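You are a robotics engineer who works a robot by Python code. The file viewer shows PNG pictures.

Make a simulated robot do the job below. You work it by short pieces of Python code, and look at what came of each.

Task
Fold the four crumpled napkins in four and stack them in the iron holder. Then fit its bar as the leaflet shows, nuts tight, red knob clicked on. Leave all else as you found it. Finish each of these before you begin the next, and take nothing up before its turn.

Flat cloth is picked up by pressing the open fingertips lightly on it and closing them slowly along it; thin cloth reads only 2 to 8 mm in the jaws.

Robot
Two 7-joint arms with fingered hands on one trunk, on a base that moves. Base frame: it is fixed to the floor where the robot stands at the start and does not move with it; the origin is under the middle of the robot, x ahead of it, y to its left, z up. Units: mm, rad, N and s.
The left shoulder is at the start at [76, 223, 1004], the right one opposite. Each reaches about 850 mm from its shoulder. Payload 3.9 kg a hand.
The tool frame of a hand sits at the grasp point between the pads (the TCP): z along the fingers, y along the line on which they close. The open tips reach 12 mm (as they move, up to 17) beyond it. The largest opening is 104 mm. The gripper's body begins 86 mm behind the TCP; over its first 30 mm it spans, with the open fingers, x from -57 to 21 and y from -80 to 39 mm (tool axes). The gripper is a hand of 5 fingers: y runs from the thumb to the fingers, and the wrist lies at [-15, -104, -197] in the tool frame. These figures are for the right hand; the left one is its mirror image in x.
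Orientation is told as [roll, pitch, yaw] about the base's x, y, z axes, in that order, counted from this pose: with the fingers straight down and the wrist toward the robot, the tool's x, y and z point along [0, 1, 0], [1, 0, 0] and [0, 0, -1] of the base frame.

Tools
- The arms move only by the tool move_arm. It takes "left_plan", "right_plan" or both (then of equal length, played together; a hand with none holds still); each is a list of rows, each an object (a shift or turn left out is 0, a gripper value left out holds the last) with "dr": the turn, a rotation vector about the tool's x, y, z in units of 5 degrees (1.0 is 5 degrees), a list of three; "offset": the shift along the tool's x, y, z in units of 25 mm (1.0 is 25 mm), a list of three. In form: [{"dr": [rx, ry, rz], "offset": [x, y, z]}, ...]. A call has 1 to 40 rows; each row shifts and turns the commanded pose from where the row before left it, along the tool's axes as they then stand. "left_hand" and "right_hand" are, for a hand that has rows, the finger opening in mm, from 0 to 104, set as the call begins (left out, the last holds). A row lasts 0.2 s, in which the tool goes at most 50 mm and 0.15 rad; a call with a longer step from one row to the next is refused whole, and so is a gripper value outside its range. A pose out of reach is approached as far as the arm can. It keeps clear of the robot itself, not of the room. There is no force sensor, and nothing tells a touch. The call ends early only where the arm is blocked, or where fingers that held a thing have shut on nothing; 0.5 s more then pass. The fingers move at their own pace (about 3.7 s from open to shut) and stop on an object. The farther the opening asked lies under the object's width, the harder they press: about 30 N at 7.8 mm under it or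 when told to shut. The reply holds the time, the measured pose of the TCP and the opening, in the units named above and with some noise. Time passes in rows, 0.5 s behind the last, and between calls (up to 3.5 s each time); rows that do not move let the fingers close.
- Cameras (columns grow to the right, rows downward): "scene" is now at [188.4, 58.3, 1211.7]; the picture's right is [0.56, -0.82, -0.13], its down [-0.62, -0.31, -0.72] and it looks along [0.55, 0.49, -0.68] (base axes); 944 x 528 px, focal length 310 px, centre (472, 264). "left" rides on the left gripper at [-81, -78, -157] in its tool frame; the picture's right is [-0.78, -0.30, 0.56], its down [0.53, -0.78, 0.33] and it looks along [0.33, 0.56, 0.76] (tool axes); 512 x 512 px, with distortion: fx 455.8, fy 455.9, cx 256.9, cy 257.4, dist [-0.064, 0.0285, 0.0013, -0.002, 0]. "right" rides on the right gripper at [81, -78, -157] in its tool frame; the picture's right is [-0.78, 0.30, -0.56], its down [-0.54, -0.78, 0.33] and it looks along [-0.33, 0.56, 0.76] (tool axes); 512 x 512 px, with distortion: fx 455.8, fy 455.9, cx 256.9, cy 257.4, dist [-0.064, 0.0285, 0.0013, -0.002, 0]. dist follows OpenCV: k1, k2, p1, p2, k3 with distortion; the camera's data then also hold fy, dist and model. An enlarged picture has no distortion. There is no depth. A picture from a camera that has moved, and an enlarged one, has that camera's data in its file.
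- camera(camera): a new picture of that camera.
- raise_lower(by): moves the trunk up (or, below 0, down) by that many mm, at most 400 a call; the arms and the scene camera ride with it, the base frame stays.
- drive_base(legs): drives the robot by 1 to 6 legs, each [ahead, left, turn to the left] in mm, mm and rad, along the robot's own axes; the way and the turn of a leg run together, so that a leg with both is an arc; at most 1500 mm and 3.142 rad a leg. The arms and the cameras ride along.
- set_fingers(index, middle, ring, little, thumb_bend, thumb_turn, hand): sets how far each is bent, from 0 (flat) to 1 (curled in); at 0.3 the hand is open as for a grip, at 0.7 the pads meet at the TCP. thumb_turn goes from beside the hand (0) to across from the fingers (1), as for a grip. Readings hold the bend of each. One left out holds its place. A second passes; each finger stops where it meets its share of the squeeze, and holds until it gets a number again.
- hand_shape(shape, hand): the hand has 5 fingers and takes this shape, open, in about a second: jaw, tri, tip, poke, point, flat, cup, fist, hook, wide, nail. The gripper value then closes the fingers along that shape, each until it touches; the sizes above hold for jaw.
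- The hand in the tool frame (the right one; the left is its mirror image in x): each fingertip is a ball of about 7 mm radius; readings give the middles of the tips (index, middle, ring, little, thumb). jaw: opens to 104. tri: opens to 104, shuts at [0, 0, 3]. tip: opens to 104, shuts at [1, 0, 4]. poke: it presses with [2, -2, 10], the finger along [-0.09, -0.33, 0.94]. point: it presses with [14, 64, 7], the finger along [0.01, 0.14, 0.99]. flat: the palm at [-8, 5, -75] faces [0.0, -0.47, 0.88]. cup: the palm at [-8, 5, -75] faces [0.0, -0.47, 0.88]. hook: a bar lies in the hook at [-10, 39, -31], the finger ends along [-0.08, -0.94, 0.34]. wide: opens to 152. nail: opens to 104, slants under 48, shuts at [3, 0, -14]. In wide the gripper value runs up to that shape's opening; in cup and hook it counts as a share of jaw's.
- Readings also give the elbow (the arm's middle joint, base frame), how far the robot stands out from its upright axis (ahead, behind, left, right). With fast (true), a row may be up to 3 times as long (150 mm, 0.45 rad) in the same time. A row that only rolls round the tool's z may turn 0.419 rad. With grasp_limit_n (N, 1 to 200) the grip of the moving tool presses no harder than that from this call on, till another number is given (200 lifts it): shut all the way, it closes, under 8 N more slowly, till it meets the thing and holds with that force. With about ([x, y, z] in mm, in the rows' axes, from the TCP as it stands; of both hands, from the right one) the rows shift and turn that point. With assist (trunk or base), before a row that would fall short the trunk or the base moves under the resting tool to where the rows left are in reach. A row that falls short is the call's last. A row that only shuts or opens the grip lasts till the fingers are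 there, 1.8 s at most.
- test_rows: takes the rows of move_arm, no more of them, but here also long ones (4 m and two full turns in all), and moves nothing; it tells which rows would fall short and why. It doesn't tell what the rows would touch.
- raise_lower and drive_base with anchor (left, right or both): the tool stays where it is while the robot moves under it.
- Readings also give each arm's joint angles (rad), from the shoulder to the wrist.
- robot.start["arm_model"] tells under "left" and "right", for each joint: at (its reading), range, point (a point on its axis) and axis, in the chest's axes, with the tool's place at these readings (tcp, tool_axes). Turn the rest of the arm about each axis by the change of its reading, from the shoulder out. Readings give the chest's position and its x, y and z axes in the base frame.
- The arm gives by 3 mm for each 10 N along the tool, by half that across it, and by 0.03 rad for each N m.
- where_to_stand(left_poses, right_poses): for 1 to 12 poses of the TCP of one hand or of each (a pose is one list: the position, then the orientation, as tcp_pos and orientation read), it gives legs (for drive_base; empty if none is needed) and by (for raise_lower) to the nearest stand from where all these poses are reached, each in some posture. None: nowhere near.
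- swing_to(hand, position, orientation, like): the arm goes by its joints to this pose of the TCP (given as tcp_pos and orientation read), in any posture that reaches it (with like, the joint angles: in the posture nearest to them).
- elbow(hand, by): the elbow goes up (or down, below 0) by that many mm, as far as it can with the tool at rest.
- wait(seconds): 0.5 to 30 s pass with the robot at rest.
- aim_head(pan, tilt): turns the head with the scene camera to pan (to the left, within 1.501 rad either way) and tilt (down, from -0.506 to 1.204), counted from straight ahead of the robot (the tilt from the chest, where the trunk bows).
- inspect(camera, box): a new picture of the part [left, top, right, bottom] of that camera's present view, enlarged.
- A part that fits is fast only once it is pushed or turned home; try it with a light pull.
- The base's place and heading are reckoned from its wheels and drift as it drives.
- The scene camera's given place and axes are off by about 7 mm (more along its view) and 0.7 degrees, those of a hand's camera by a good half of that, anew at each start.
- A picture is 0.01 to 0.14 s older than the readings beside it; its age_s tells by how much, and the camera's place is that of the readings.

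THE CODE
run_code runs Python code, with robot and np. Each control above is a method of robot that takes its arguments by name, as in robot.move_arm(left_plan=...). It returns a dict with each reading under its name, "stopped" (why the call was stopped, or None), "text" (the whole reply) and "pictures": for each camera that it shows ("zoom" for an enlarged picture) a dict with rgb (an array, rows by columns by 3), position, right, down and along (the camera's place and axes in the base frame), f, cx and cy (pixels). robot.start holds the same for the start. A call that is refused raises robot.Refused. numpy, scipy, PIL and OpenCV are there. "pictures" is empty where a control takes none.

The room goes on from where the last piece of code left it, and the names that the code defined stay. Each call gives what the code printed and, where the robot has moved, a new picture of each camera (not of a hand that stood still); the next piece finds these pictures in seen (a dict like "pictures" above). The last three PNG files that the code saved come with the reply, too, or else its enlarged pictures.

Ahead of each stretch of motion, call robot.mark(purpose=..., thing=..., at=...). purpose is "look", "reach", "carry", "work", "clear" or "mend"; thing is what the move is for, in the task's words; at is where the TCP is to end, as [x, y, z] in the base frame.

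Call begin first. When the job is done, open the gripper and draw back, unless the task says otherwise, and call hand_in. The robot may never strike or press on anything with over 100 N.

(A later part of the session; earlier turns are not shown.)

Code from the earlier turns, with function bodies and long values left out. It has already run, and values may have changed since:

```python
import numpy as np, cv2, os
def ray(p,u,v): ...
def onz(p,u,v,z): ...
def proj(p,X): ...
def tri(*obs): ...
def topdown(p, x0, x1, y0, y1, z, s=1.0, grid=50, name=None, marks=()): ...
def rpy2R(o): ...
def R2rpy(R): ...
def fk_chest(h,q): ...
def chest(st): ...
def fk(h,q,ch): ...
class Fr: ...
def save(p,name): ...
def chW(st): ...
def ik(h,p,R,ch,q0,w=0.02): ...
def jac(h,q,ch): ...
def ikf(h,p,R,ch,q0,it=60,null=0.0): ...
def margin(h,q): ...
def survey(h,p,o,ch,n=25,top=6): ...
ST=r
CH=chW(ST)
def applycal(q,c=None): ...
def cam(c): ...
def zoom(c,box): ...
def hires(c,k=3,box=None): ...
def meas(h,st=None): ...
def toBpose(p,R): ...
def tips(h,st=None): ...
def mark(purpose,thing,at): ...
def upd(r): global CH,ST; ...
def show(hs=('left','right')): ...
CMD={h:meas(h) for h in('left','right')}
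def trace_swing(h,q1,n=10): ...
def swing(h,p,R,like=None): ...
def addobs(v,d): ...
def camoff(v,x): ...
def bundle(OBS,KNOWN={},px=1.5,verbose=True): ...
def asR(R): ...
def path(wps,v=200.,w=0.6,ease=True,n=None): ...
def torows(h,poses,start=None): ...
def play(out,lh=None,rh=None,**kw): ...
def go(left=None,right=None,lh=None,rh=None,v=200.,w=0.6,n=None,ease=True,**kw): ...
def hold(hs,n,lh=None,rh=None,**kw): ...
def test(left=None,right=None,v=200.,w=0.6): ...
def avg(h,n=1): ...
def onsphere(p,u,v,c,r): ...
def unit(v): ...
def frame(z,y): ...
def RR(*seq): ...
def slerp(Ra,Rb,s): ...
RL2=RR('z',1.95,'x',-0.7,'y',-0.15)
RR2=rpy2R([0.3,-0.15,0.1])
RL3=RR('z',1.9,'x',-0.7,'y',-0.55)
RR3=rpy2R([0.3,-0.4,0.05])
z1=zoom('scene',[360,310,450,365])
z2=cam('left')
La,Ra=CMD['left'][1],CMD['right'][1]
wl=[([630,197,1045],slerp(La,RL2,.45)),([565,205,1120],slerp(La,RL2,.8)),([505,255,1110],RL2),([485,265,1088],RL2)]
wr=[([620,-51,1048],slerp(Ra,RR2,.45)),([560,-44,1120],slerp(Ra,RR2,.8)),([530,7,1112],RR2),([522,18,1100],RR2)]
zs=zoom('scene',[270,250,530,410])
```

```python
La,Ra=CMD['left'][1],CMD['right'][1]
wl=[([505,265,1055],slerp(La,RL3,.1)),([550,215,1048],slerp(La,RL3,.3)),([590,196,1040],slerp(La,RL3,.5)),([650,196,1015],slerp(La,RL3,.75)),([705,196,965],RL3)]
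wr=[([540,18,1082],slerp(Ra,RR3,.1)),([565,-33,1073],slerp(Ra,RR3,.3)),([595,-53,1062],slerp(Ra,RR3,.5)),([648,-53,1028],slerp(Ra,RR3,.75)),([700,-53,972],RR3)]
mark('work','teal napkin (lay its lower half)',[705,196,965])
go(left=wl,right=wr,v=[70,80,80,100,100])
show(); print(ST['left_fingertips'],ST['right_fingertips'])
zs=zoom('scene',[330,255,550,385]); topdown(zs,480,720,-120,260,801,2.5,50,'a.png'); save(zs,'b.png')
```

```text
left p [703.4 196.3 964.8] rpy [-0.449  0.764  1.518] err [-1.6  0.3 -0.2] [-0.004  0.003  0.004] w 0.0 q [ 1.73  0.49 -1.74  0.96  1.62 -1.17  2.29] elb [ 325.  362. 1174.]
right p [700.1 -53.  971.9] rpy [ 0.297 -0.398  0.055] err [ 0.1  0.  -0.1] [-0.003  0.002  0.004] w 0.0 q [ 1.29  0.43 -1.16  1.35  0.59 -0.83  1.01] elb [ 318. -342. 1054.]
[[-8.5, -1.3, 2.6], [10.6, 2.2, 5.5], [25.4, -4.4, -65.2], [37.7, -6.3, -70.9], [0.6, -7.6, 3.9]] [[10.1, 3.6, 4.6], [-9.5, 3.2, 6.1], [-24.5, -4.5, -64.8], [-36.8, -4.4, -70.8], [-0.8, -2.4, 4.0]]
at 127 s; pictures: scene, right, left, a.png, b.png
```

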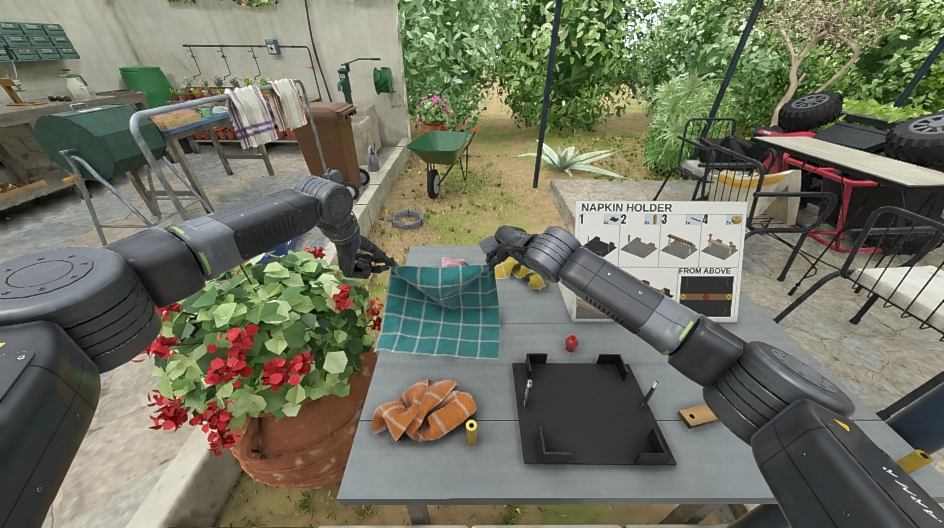

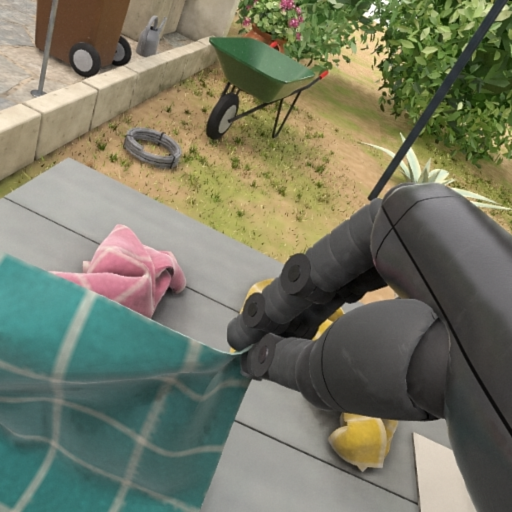

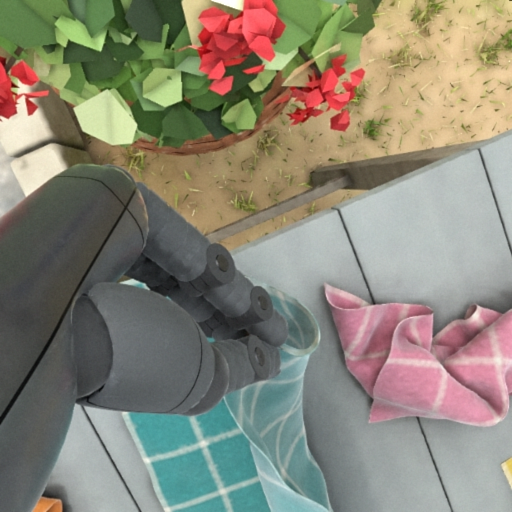

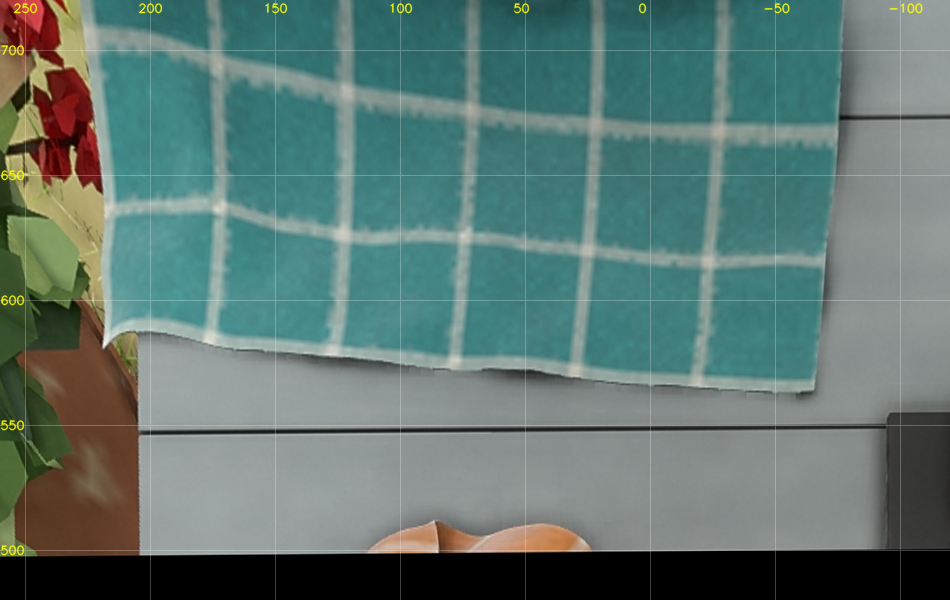

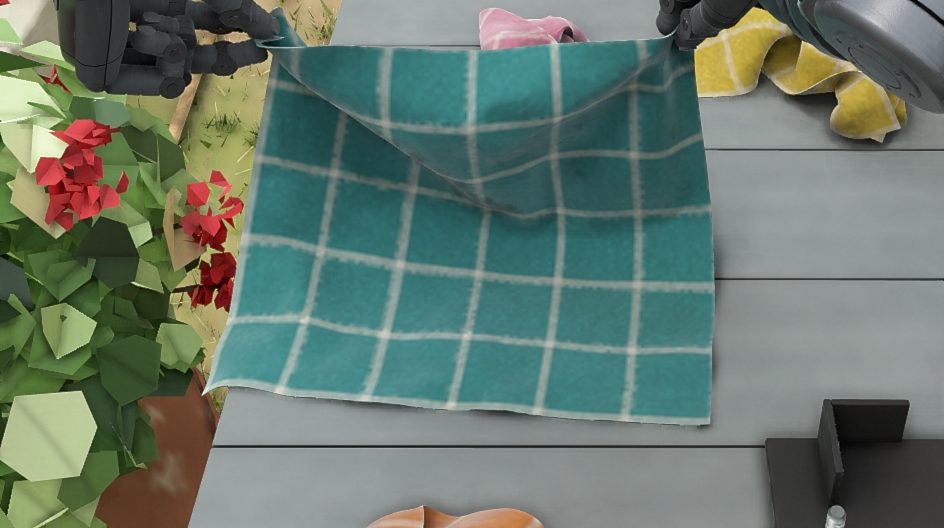

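```python
RL4=RR('z',1.95,'x',-0.4,'y',-0.4); RR4=rpy2R([0.25,-0.28,0.05])
La,Ra=CMD['left'][1],CMD['right'][1]
wl=[([738,189,935],La),([705,192,912],slerp(La,RL4,.25)),([655,196,872],slerp(La,RL4,.65)),([615,198,835],RL4)]
wr=[([722,-59,938],Ra),([685,-56,914],slerp(Ra,RR4,.25)),([632,-52,873],slerp(Ra,RR4,.65)),([591,-50,835],RR4)]
test(left=wl,right=wr,v=90)
mark('work','teal napkin (first fold)',[605,199,820])
go(left=wl,right=wr,v=90)
show(); print(ST['left_fingertips'],ST['right_fingertips'])
zs=zoom('scene',[330,270,550,400]); topdown(zs,520,760,-120,260,803,2.5,50,'a.png'); save(zs,'b.png')
```

```text
13 rows: every row is in reach
left fingertips at the last pose, as now bent (base frame): [[633.0, 1016.0, 835.0], [618.0, 1008.0, 827.0], [577.0, 1019.0, 886.0], [566.0, 1013.0, 889.0], [628.0, 1005.0, 835.0]]
right fingertips at the last pose, as now bent (base frame): [[648.0, 777.0, 835.0], [654.0, 760.0, 828.0], [638.0, 722.0, 889.0], [639.0, 709.0, 891.0], [646.0, 765.0, 830.0]]
left p [613.2 198.  834.4] rpy [-0.257  0.499  1.802] err [-1.8 -0.  -0.6] [-0.003  0.005 -0.002] w 0.0 q [ 1.65  0.49 -1.92  1.27  1.42 -1.27  2.78] elb [ 325.  363. 1145.]
right p [591.4 -50.  835.2] rpy [ 0.255 -0.279  0.05 ] err [0.4 0.  0.2] [0.005 0.001 0.001] w 0.0 q [ 1.    0.52 -1.2   1.66  0.31 -0.96  1.24] elb [ 267. -370.  980.]
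[[-8.5, -1.3, 2.6], [10.2, 1.7, 5.3], [25.4, -4.4, -65.2], [37.7, -6.3, -70.9], [0.5, -9.2, 3.7]] [[10.1, 3.6, 4.6], [-9.5, 3.2, 6.1], [-24.5, -4.5, -64.8], [-36.8, -4.4, -70.8], [-0.8, -2.4, 4.0]]
at 131 s; pictures: scene, right, left, a.png, b.png
```

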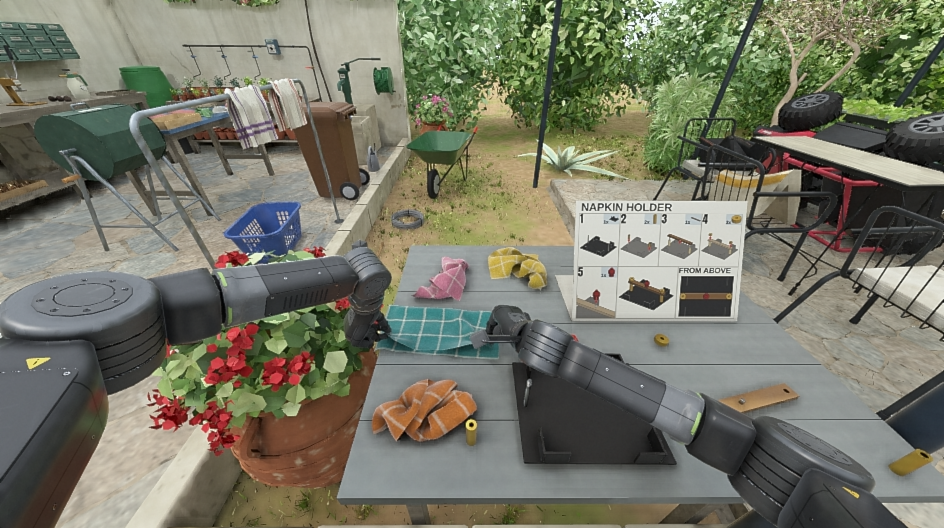

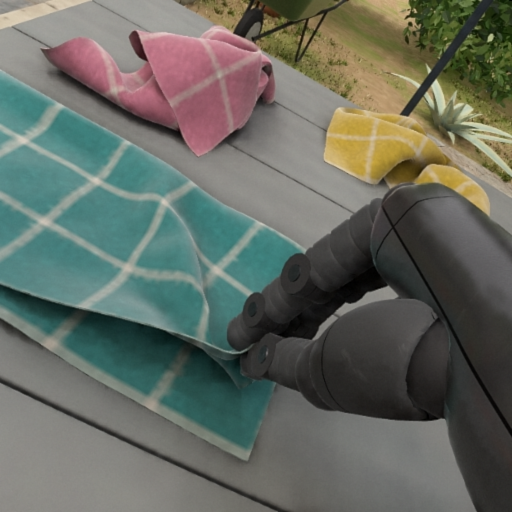

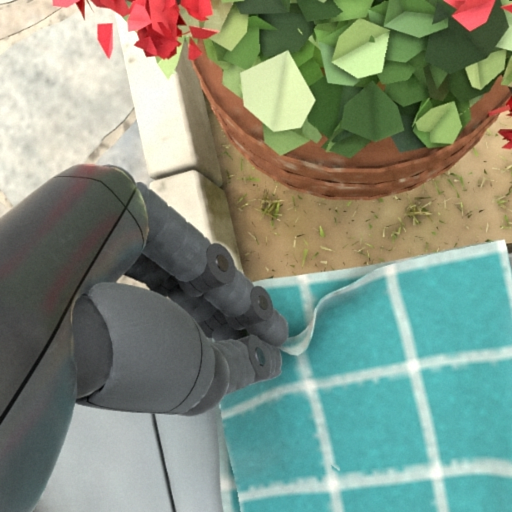

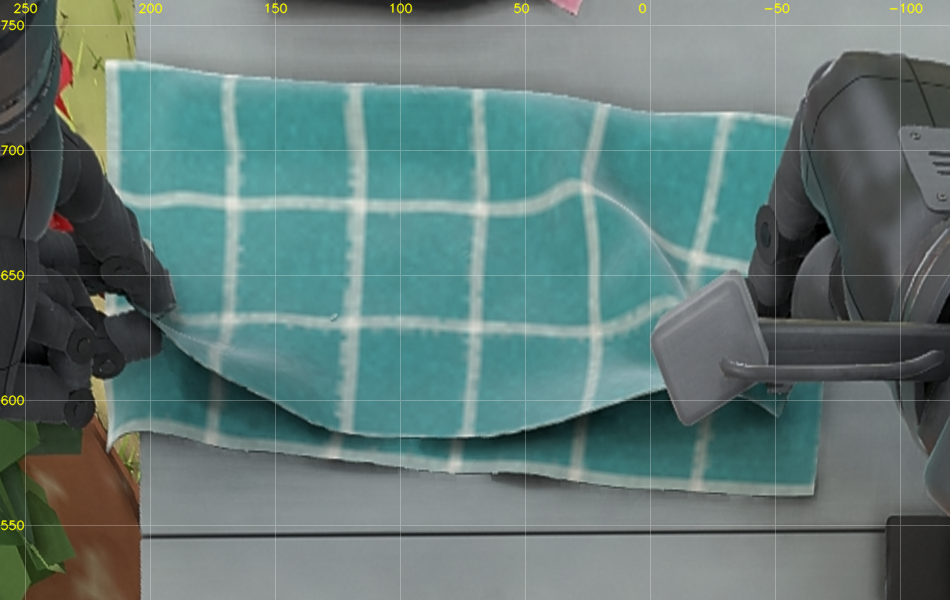

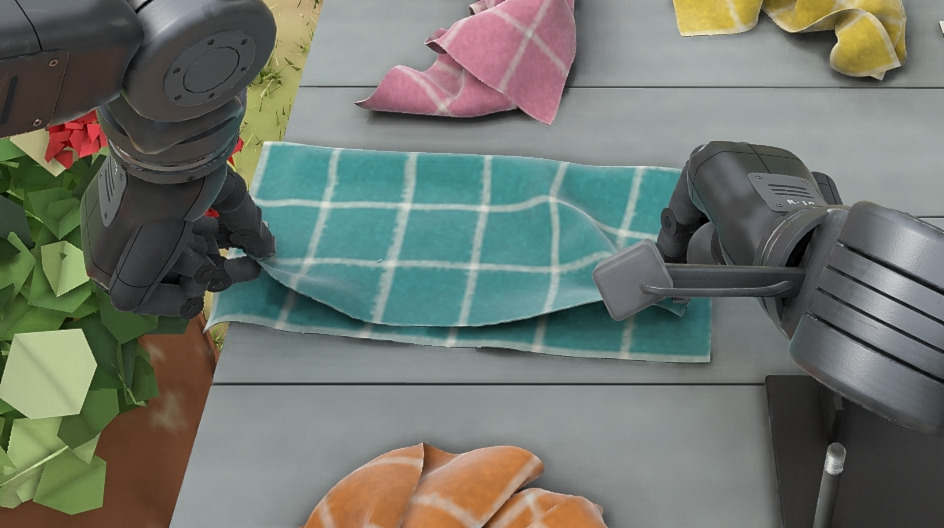

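```python
zr=zoom('right',[120,180,400,460]); zl=zoom('left',[200,220,420,440]); z3=zoom('scene',[450,305,540,365])
```

```text
at 131 s; pictures: 212_zoom.png, 213_zoom.png, 214_zoom.png
```

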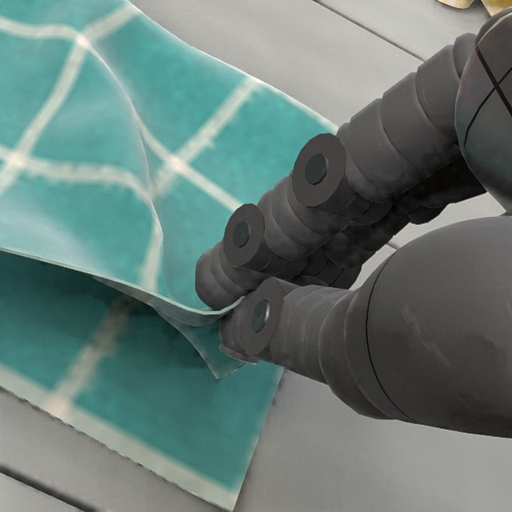

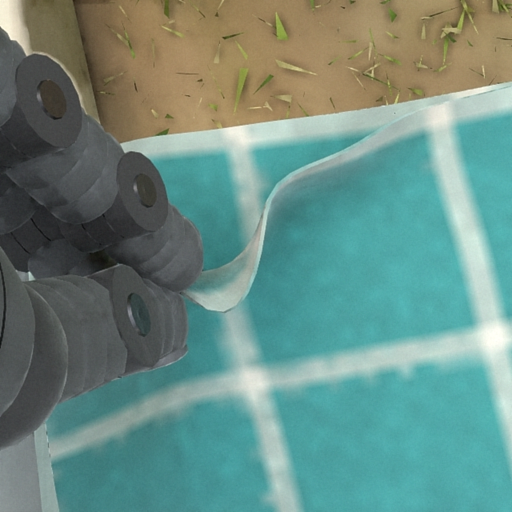

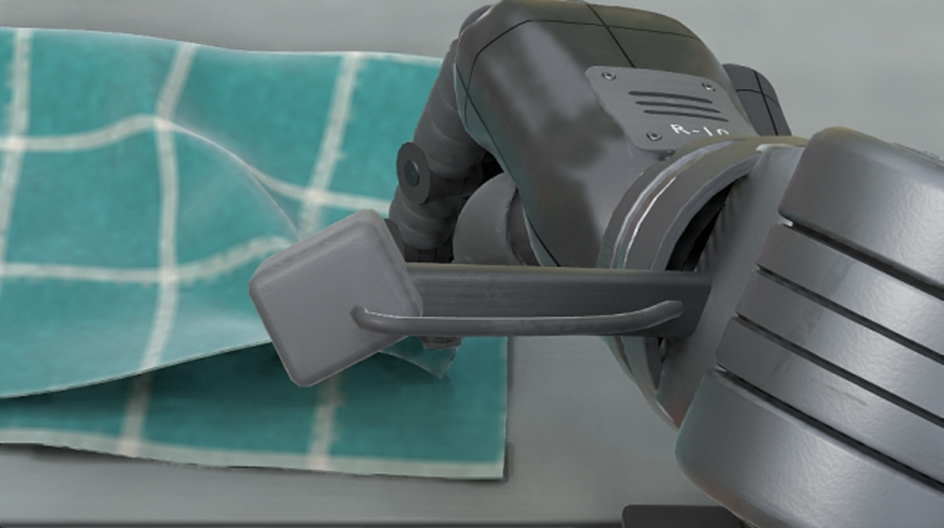

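```python
RR5=rpy2R([0.12,-0.45,0.15])
go(left=[([605,201,826],RL4),([603,202,820],RL4)],right=[([577,-53,829],RR5),([576,-53,820],RR5)],v=40)
show(); 
zs=zoom('scene',[330,270,550,400]); topdown(zs,520,760,-120,260,803,2.5,50,'a.png')
zr=zoom('right',[120,180,400,460]); zl=zoom('left',[200,220,420,440]); save(zr,'b.png'); save(zl,'c.png')
```

```text
left p [601.  202.  819.9] rpy [-0.257  0.501  1.802] err [-2.  -0.  -0.1] [-0.005  0.005 -0.002] w 0.0 q [ 1.64  0.52 -1.96  1.32  1.41 -1.24  2.82] elb [ 322.  369. 1143.]
right p [576.  -53.1 819.9] rpy [ 0.122 -0.447  0.151] err [-0.  -0.1 -0.1] [0.001 0.003 0.002] w 0.0 q [ 0.9   0.55 -1.24  1.74  0.   -0.92  1.28] elb [ 246. -377.  959.]
at 132 s; pictures: scene, right, left, a.png, b.png, c.png
```

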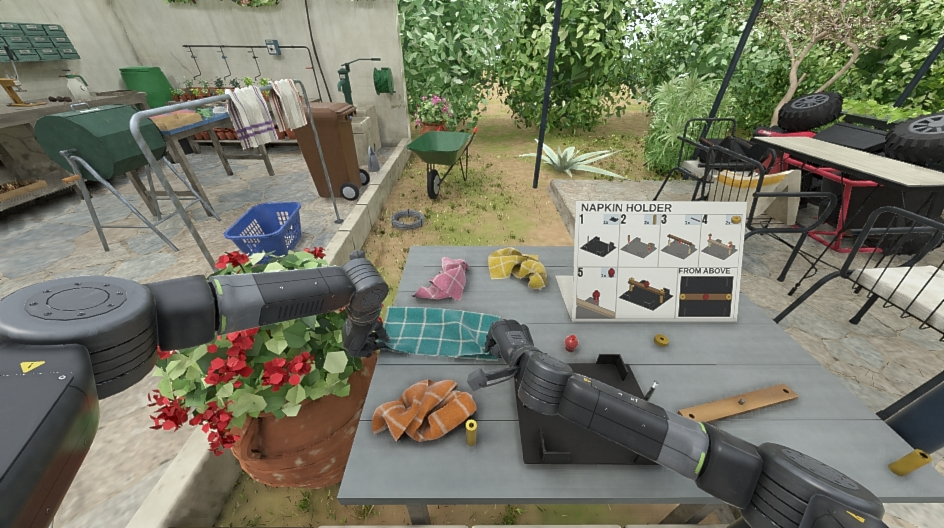

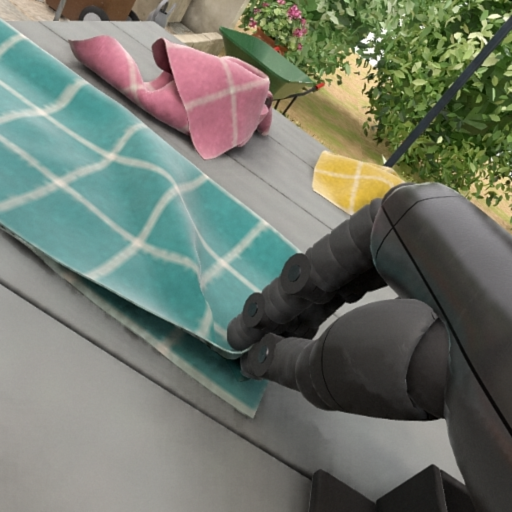

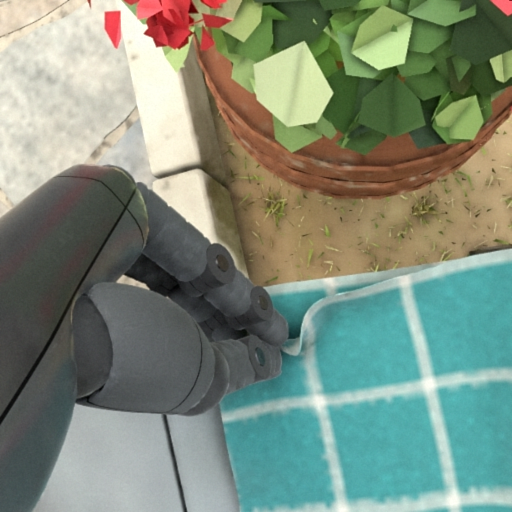

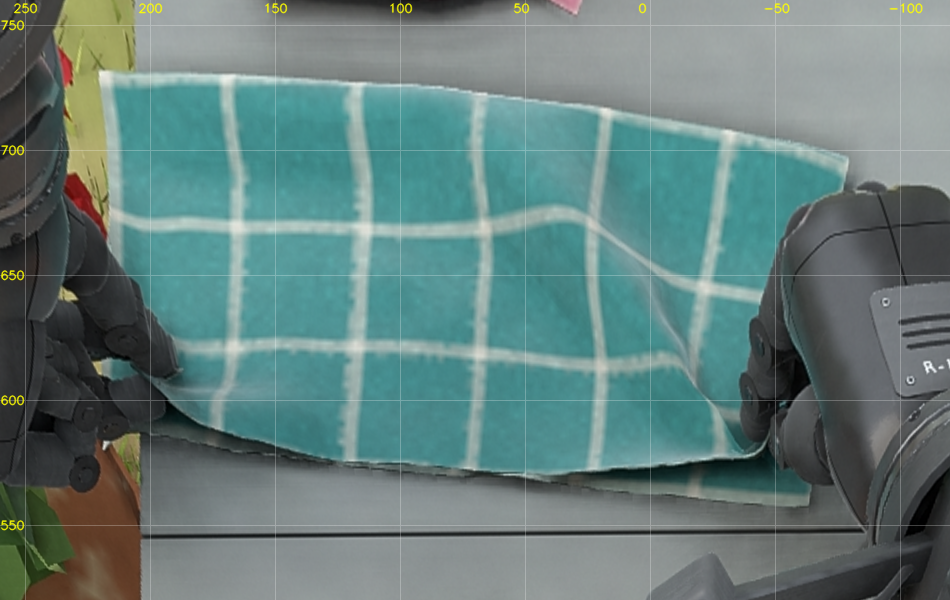

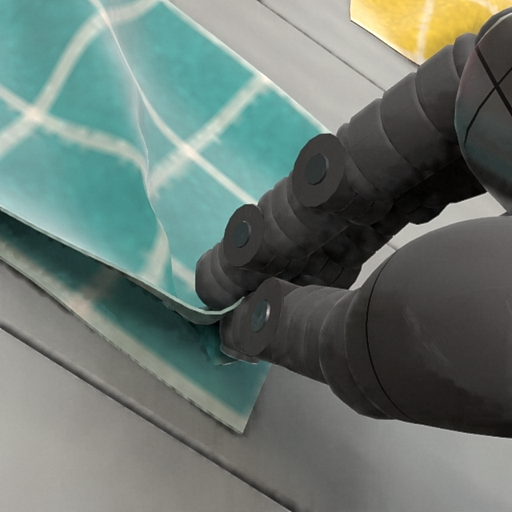

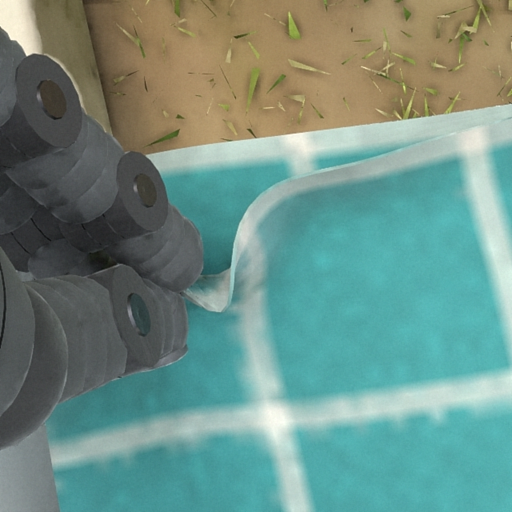

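```python
pl,pr=CMD['left'][0],CMD['right'][0]
mark('clear','teal napkin',pl+[-20,50,90])
go(left=[(pl+[0,2,4],None)],right=[(pr+[-2,0,7],None)],lh=40,rh=45,n=6,ease=False)
zr=zoom('right',[120,180,400,460]); zl=zoom('left',[200,220,420,440])
go(left=[(pl+[-14,20,22],None),(pl+[-20,50,80],RR('z',1.3,'x',-0.45,'y',-0.35))],right=[(pr+[-10,-6,35],None),(pr+[-20,-50,100],rpy2R([0.3,-0.3,0.3]))],v=[50,110])
show()
zs=zoom('scene',[330,270,550,400]); topdown(zs,520,760,-120,260,803,2.5,50,'a.png'); save(zs,'b.png')
```

```text
left p [580.8 251.9 899.9] rpy [-0.471  0.309  1.15 ] err [-2.2 -0.1 -0.1] [0.001 0.008 0.004] w 38.9 q [ 1.84  0.82 -2.04  1.72  1.11 -1.11  2.44] elb [ 260.  452. 1188.]
right p [ 556.  -103.3  920.4] rpy [ 0.298 -0.3    0.3  ] err [-0.  -0.3  0.4] [-0.002 -0.001 -0.001] w 45.4 q [ 1.17  0.84 -1.23  1.86  0.81 -0.74  0.91] elb [ 238. -454. 1051.]
at 137 s; pictures: scene, right, left, a.png, b.png
```

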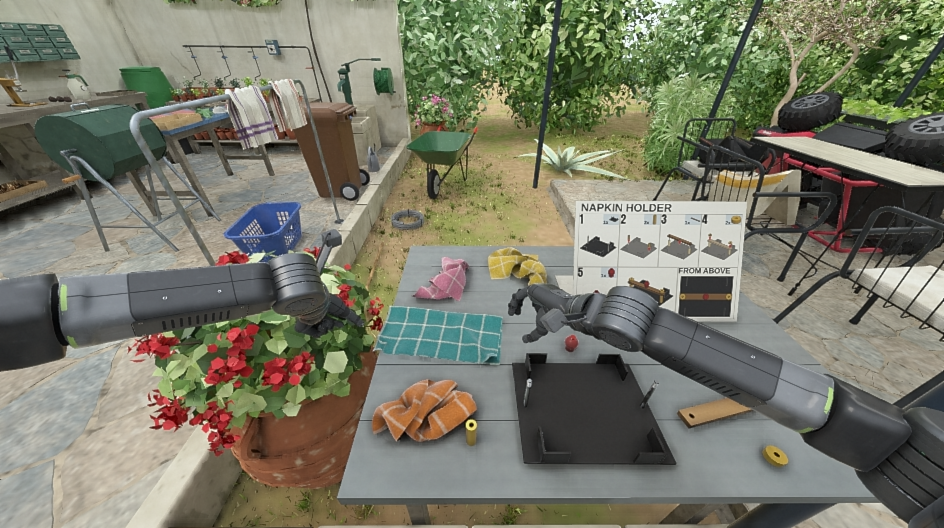

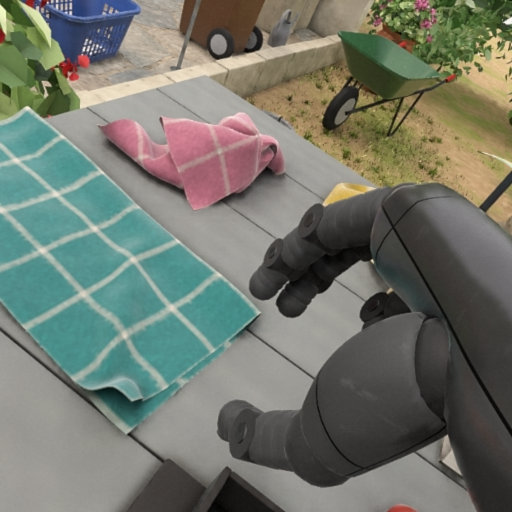

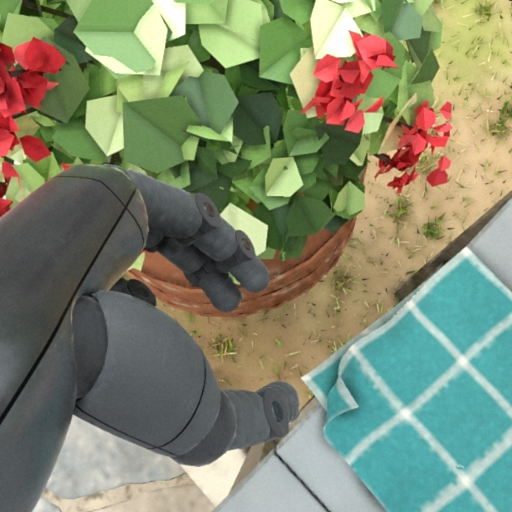

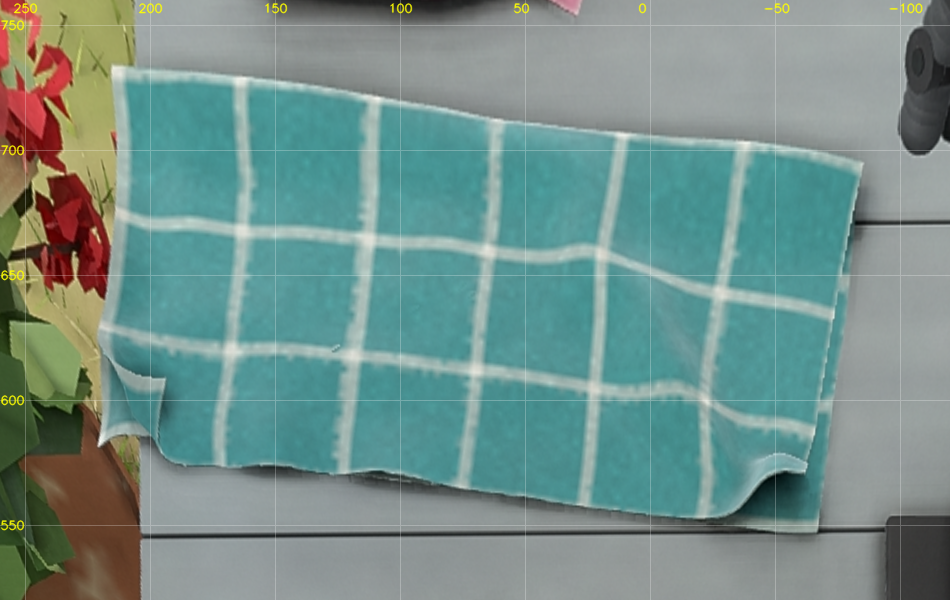

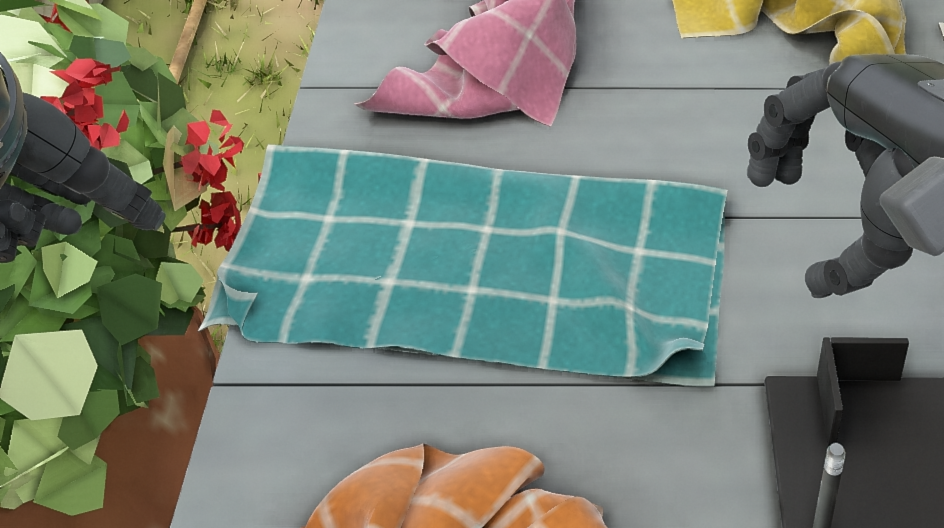

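```python
zl=zoom('left',[285,235,505,455]); zs1=zoom('scene',[355,295,455,365]); zr=zoom('right',[50,320,190,460]); zs2=zoom('scene',[440,310,540,370])
save(zl,'a.png'); save(zs1,'b.png'); save(np.hstack([cv2.resize(zr['rgb'],(528,528)),zs2['rgb']]),'c.png')
```

```text
at 137 s; pictures: a.png, b.png, c.png
```

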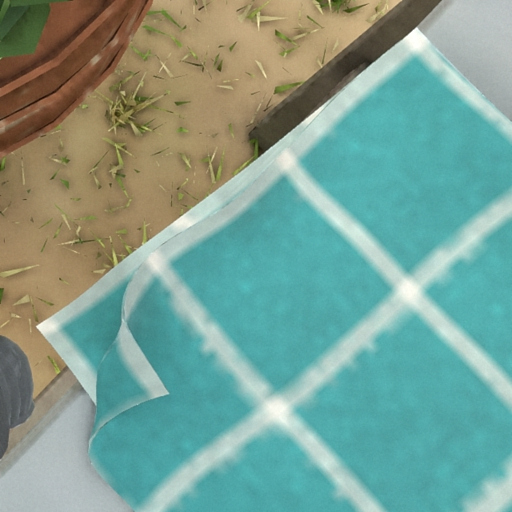

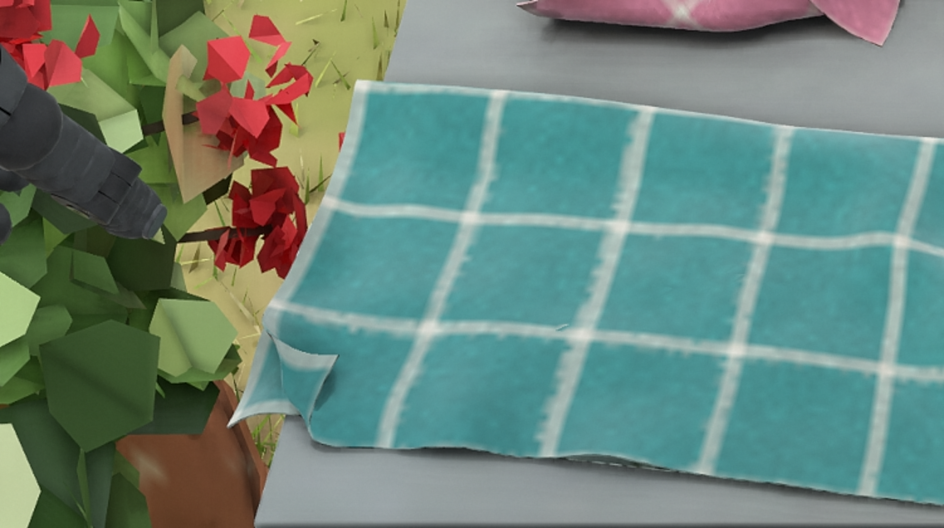

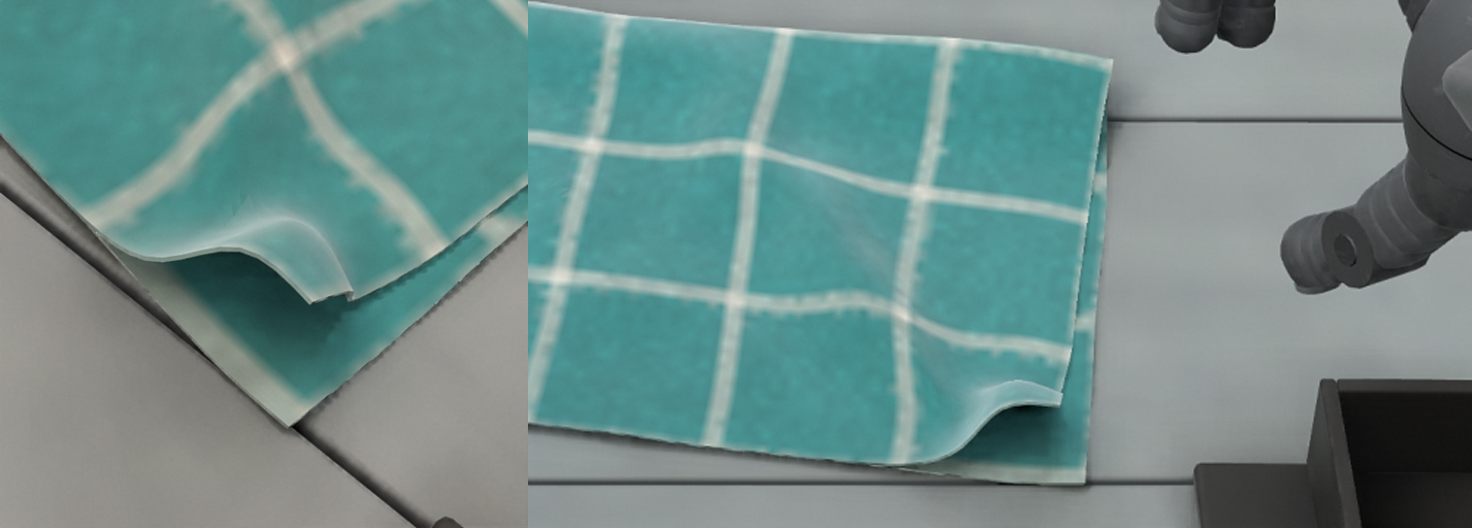

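```python
for nm,a,b in [('ear',(167,393),(338,356)),('lowerBL',(37,327),(229,427)),('foldL',(416,30),(357,81)),('e1',(285,158),(330,205)),('e2',(150,258),(272,302)),('hinge',(90,450),(311,430)),('X',(409,291),(469,216)),('X2',(276,410),(429,329))]:
    X,e=tri((zl,*a),(zs1,*b)); print(nm,X.round(1),e)
print('R lower',tri((zr,290,427),(zs2,1086-528,484)),'R upper',tri((zr,311,303),(zs2,1061-528,404)))
print('foldR',onz(zs2,1112-528,60,804))
def chk(h,p,R,q0=None):
    q,e,er,pts=ikf(h,np.array(p,float),asR(R),CH,ST[h+'_joint angles'] if q0 is None else q0,null=.3); print(h,np.round(p),q.round(2),'e %.1f %.3f m %.2f'%(e,er,margin(h,q)),'elb',pts[3].round(),'wr',pts[5].round()); return q
q0=[1.2,.7,-1.3,1.5,1.0,-.8,0]
for p,th in [([655,215,800],-.6),([648,160,930],-.3),([640,70,945],0),([630,-40,822],.3)]:
    chk('left',p,RR('z',-1.67,'y',-.35,'x',th),q0)
```

```text
ear [600.4 190.  812.2] [0.0, 0.0]
lowerBL [588.8 223.9 792.7] [0.1, 0.1]
foldL [718.3 209.3 817. ] [0.4, 0.4]
e1 [669.9 209.3 805.9] [0.1, 0.1]
e2 [622.4 216.2 811.4] [0.2, 0.2]
hinge [576.2 193.3 807.3] [0.1, 0.1]
X [666.8 162.7 804.5] [0.2, 0.2]
X2 [618.6 166.6 804. ] [0.2, 0.2]
R lower (array([550.605, -69.079, 796.151]), [1.4, 1.4]) R upper (array([557.291, -61.699, 818.892]), [1.2, 1.2])
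foldR [693.412 -85.074 804.   ]
left [655 215 800] [ 1.03  0.37 -0.37  0.43  1.8  -1.48 -2.1 ] e 37.1 0.006 m 0.40 elb [293. 332. 990.] wr [580. 396. 917.]
left [648 160 930] [ 1.23  0.48 -0.8   0.88  1.8  -1.3  -1.6 ] e 0.0 0.000 m 0.71 elb [ 307.  360. 1045.] wr [ 604.  315. 1085.]
left [640  70 945] [ 1.41  0.36 -1.13  1.01  1.63 -1.21 -1.25] e 0.0 0.000 m 0.76 elb [ 336.  319. 1090.] wr [ 596.  173. 1139.]
left [630 -40 822] [ 1.36 -0.07 -1.33  0.64  1.35 -1.1  -1.17] e 0.0 0.000 m 0.33 elb [ 342.  178. 1065.] wr [ 586.    1. 1038.]
at 137 s; pictures: none, as the robot has not moved
```

```python
mark('reach','teal napkin (left end)',[622,200,850])
upd(robot.raise_lower(by=-95,anchor='both')); print(CH, fk('left',ST['left_joint angles'],CH)[2][1]); show()
for p,th in [([655,215,800],-.6),([648,160,930],-.3),([640,70,945],0),([630,-40,822],.3)]:
    chk('left',p,RR('z',-1.67,'y',-.3,'x',th),q0)
```

```text
(array([  21.853,    1.062, 1053.4  ]), array([[ 0.985,  0.001,  0.173],
       [-0.001,  1.   ,  0.   ],
       [-0.173, -0.   ,  0.985]])) [  59.862  221.842 1047.495]
left p [580.9 251.9 900.4] rpy [-0.48   0.305  1.15 ] err [-2.1 -0.1  0.4] [ 0.001 -0.001  0.007] w 38.9 q [ 2.13  0.92 -1.93  1.87  1.25 -1.31  2.37] elb [ 259.  472. 1122.]
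right p [ 556.  -102.9  920.9] rpy [ 0.298 -0.302  0.3  ] err [-0.   0.1  0.9] [-0.001 -0.002 -0.001] w 45.4 q [ 1.44  0.89 -1.13  2.02  0.98 -0.96  0.93] elb [ 271. -465.  990.]
left [655 215 800] [ 1.2   0.48 -0.47  0.66  1.9  -1.51 -1.83] e 0.0 0.000 m 0.50 elb [321. 364. 909.] wr [621. 410. 904.]
left [648 160 930] [ 1.48  0.57 -0.85  1.06  1.87 -1.39 -1.34] e 0.0 0.000 m 0.62 elb [337. 387. 987.] wr [ 614.  316. 1087.]
left [640  70 945] [ 1.7   0.4  -1.14  1.11  1.72 -1.36 -1.08] e 0.0 0.000 m 0.65 elb [ 369.  333. 1042.] wr [ 606.  173. 1141.]
left [630 -40 822] [ 1.63  0.05 -1.36  0.94  1.45 -1.28 -0.94] e 0.0 0.000 m 0.45 elb [ 386.  218. 1015.] wr [ 596.    0. 1039.]
at 139 s; pictures: scene
```

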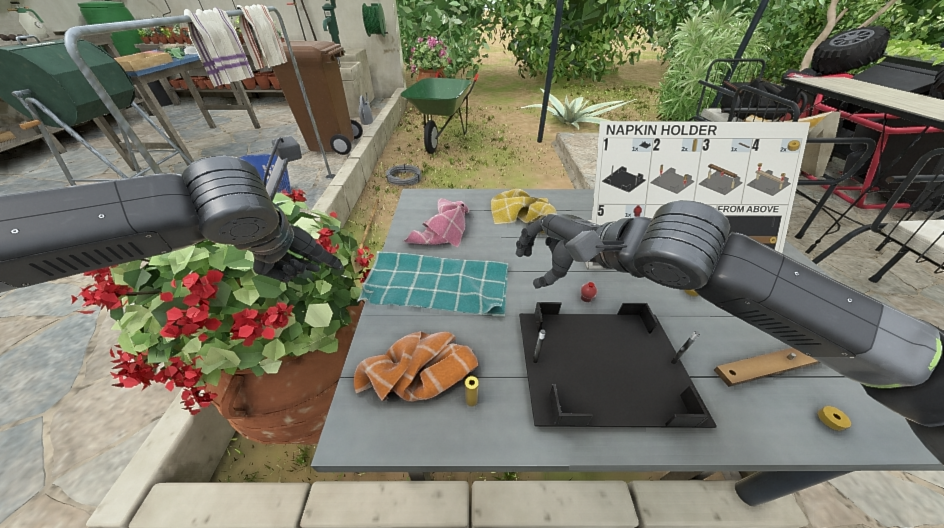

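```python
def tipoff(h,w,which):
    s=1 if h=='right' else -1
    return {'i':np.array([s*8.7,w/2+6.8,3.8]),'m':np.array([-s*8.5,w/2+6.8,3.9]),'f':np.array([0,w/2+6.8,3.8]),'t':np.array([0,-w/2-8,3.3])}[which]
def at(h,w,which,P,R): return (np.array(P,float)-R@tipoff(h,w,which),R)
Rs=RR('z',1.55,'x',-0.25,'y',-0.3)
wl=[at('left',52,'t',[620,172,850],Rs),at('left',52,'t',[618,173,812],Rs)]
for p,R in wl: chk('left',p,R)
pRw=np.array([470,-215,1010.]); RRw=rpy2R([0.65,0,0.35])
wr=[([500,-170,985],slerp(CMD['right'][1],RRw,.6)),(pRw,RRw)]
test(left=wl,right=wr)
mark('work','teal napkin (smooth the corner)',wl[-1][0])
go(left=wl,right=wr,lh=52,v=[130,60])
show(); print(tips('left')[[0,1,4]])
zl=zoom('left',[150,250,400,500])
```

```text
left [622. 206. 845.] [ 1.8   0.58 -1.65  1.51  1.14 -1.66  2.53] e 0.0 0.000 m 0.34 elb [ 345.  384. 1062.] wr [ 542.  154. 1047.]
left [620. 207. 807.] [ 1.68  0.58 -1.59  1.51  1.04 -1.66  2.54] e 0.0 0.000 m 0.35 elb [ 344.  385. 1028.] wr [ 540.  155. 1009.]
6 rows: every row is in reach
left fingertips at the last pose, as now bent (base frame): [[634.0, 1050.0, 800.0], [618.0, 1047.0, 795.0], [587.0, 1023.0, 852.0], [574.0, 1021.0, 856.0], [631.0, 996.0, 811.0]]
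right fingertips at the last pose, as now bent (base frame): [[579.0, 604.0, 1013.0], [586.0, 593.0, 1002.0], [580.0, 532.0, 1040.0], [585.0, 519.0, 1038.0], [532.0, 568.0, 1008.0]]
left p [618.4 207.5 807.2] rpy [-0.311  0.236  1.48 ] err [-1.8  0.8 -0. ] [-0.003  0.003  0.004] w 49.7 q [ 1.95  0.54 -1.99  1.53  1.29 -1.44  2.65] elb [ 347.  377. 1096.]
right p [ 469.8 -214.7 1010.2] rpy [ 0.648 -0.002  0.345] err [-0.2  0.3  0.2] [-0.001 -0.003 -0.005] w 45.4 q [ 1.5   1.22 -0.89  1.9   1.93 -1.19  0.55] elb [ 188. -524. 1026.]
[[631.153 238.176 798.327]
 [613.842 238.836 792.395]
 [616.892 173.602 811.235]]
at 142 s; pictures: scene, right, left, 234_zoom.png
```

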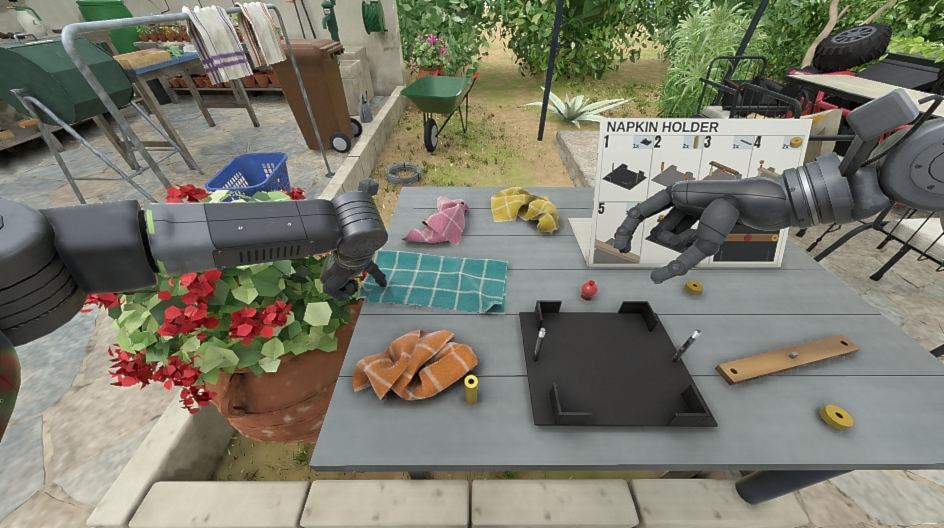

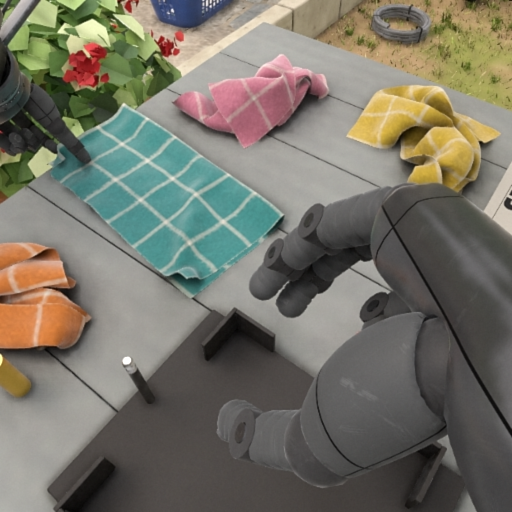

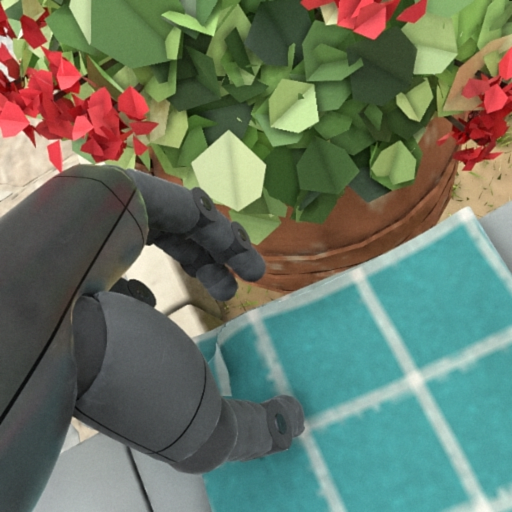

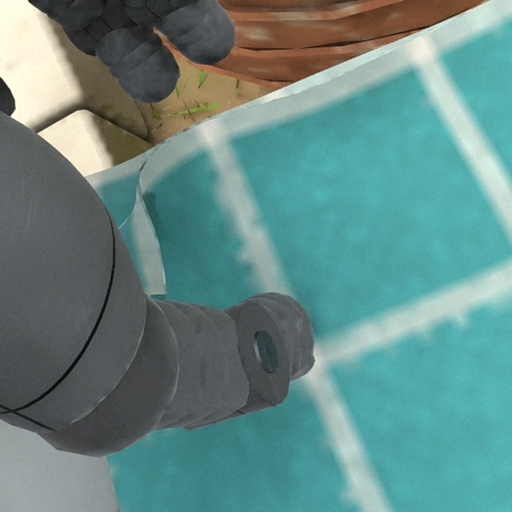

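```python
Rg=RR('z',-1.67,'y',-.3,'x',-.52)
wl=[at('left',52,'t',[600,193,812],Rs),at('left',52,'t',[577,221,809],Rs),at('left',52,'t',[570,236,822],Rs)]
go(left=wl,v=50)
Rm=RR('z',0,'y',-.3,'x',-.35)
wl=[([590,255,870],RR('z',.9,'y',-.3,'x',-.3)),([615,235,880],Rm),([640,215,860],RR('z',-.9,'y',-.3,'x',-.45)),at('left',40,'i',[645,184,826],Rg)]
test(left=wl,w=.7)
mark('reach','teal napkin (left end)',wl[-1][0])
go(left=wl,lh=40,w=.7)
show(['left']); print(tips('left')[[0,1,4]])
zs1=zoom('scene',[330,235,450,320]); zr=zoom('right',[30,90,170,230])
```

```text
23 rows: every row is in reach
left fingertips at the last pose, as now bent (base frame): [[656.0, 1000.0, 829.0], [673.0, 1005.0, 834.0], [663.0, 1068.0, 869.0], [670.0, 1075.0, 877.0], [660.0, 1062.0, 801.0]]
left p [652. 211. 819.] rpy [ 0.349 -0.487 -1.674] err [-2.7  1.1 -0.2] [0.001 0.002 0.003] w 39.6 q [ 1.79  0.65 -2.15  0.85  0.14  1.16  0.97] elb [ 331.  409. 1045.]
[[641.835 184.407 825.234]
 [659.52  186.249 831.067]
 [655.058 233.72  803.549]]
at 150 s; pictures: scene, left, 239_zoom.png, 240_zoom.png
```

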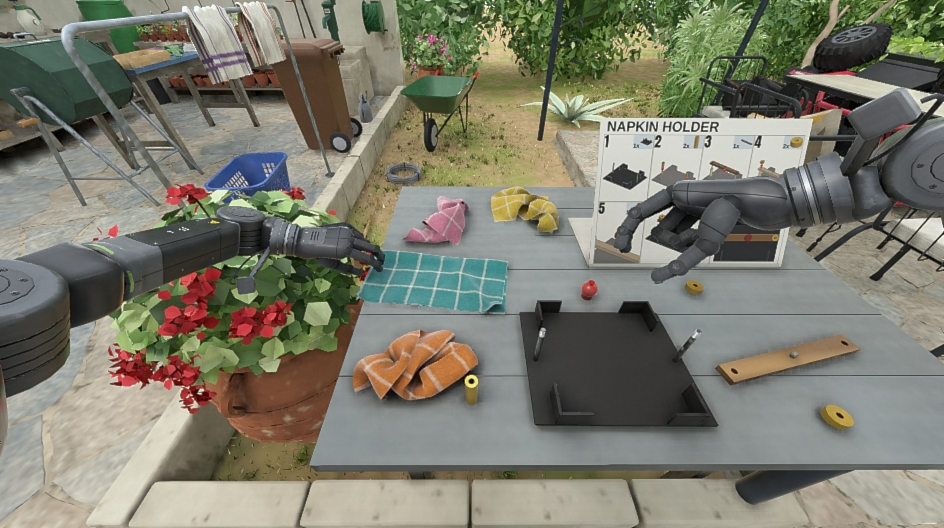

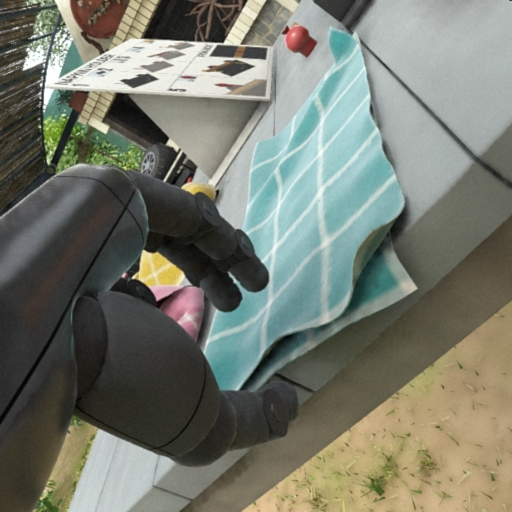

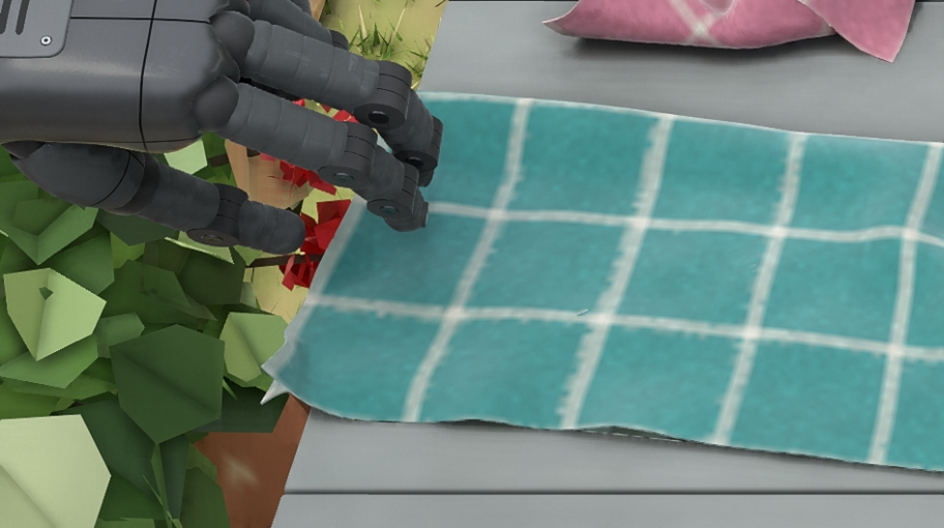

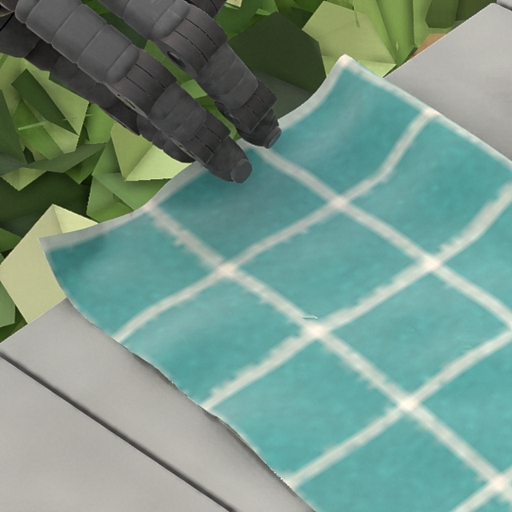

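```python
mark('reach','teal napkin (left end)',at('left',40,'i',[647,197,809],Rg)[0])
go(left=[at('left',40,'i',[646,180,815],Rg),at('left',40,'i',[646,180,808.5],Rg)],v=30)
show(['left']); print(tips('left')[[0,1,4]])
go(left=[at('left',40,'i',[647.5,197,808.5],Rg)],v=20)
show(['left']); print(tips('left')[[0,1,4]])
zs1=zoom('scene',[330,235,450,320]); zl=zoom('left',[180,220,440,480])
```

```text
left p [653.9 207.2 801.8] rpy [ 0.347 -0.489 -1.673] err [-1.8  1.3  0.1] [-0.     0.004  0.003] w 39.6 q [ 1.75  0.63 -2.14  0.81  0.14  1.16  0.95] elb [ 335.  403. 1033.]
[[643.79  180.603 808.102]
 [661.487 182.457 813.896]
 [656.968 229.877 786.301]]
left p [654.8 223.9 801.2] rpy [ 0.347 -0.489 -1.673] err [-2.3  1.  -0.5] [-0.     0.004  0.003] w 39.6 q [ 1.73  0.63 -2.13  0.75  0.14  1.22  0.95] elb [ 334.  404. 1029.]
[[644.789 196.714 808.104]
 [662.426 199.163 813.296]
 [657.907 246.583 785.701]]
at 153 s; pictures: scene, left, 244_zoom.png, 245_zoom.png
```

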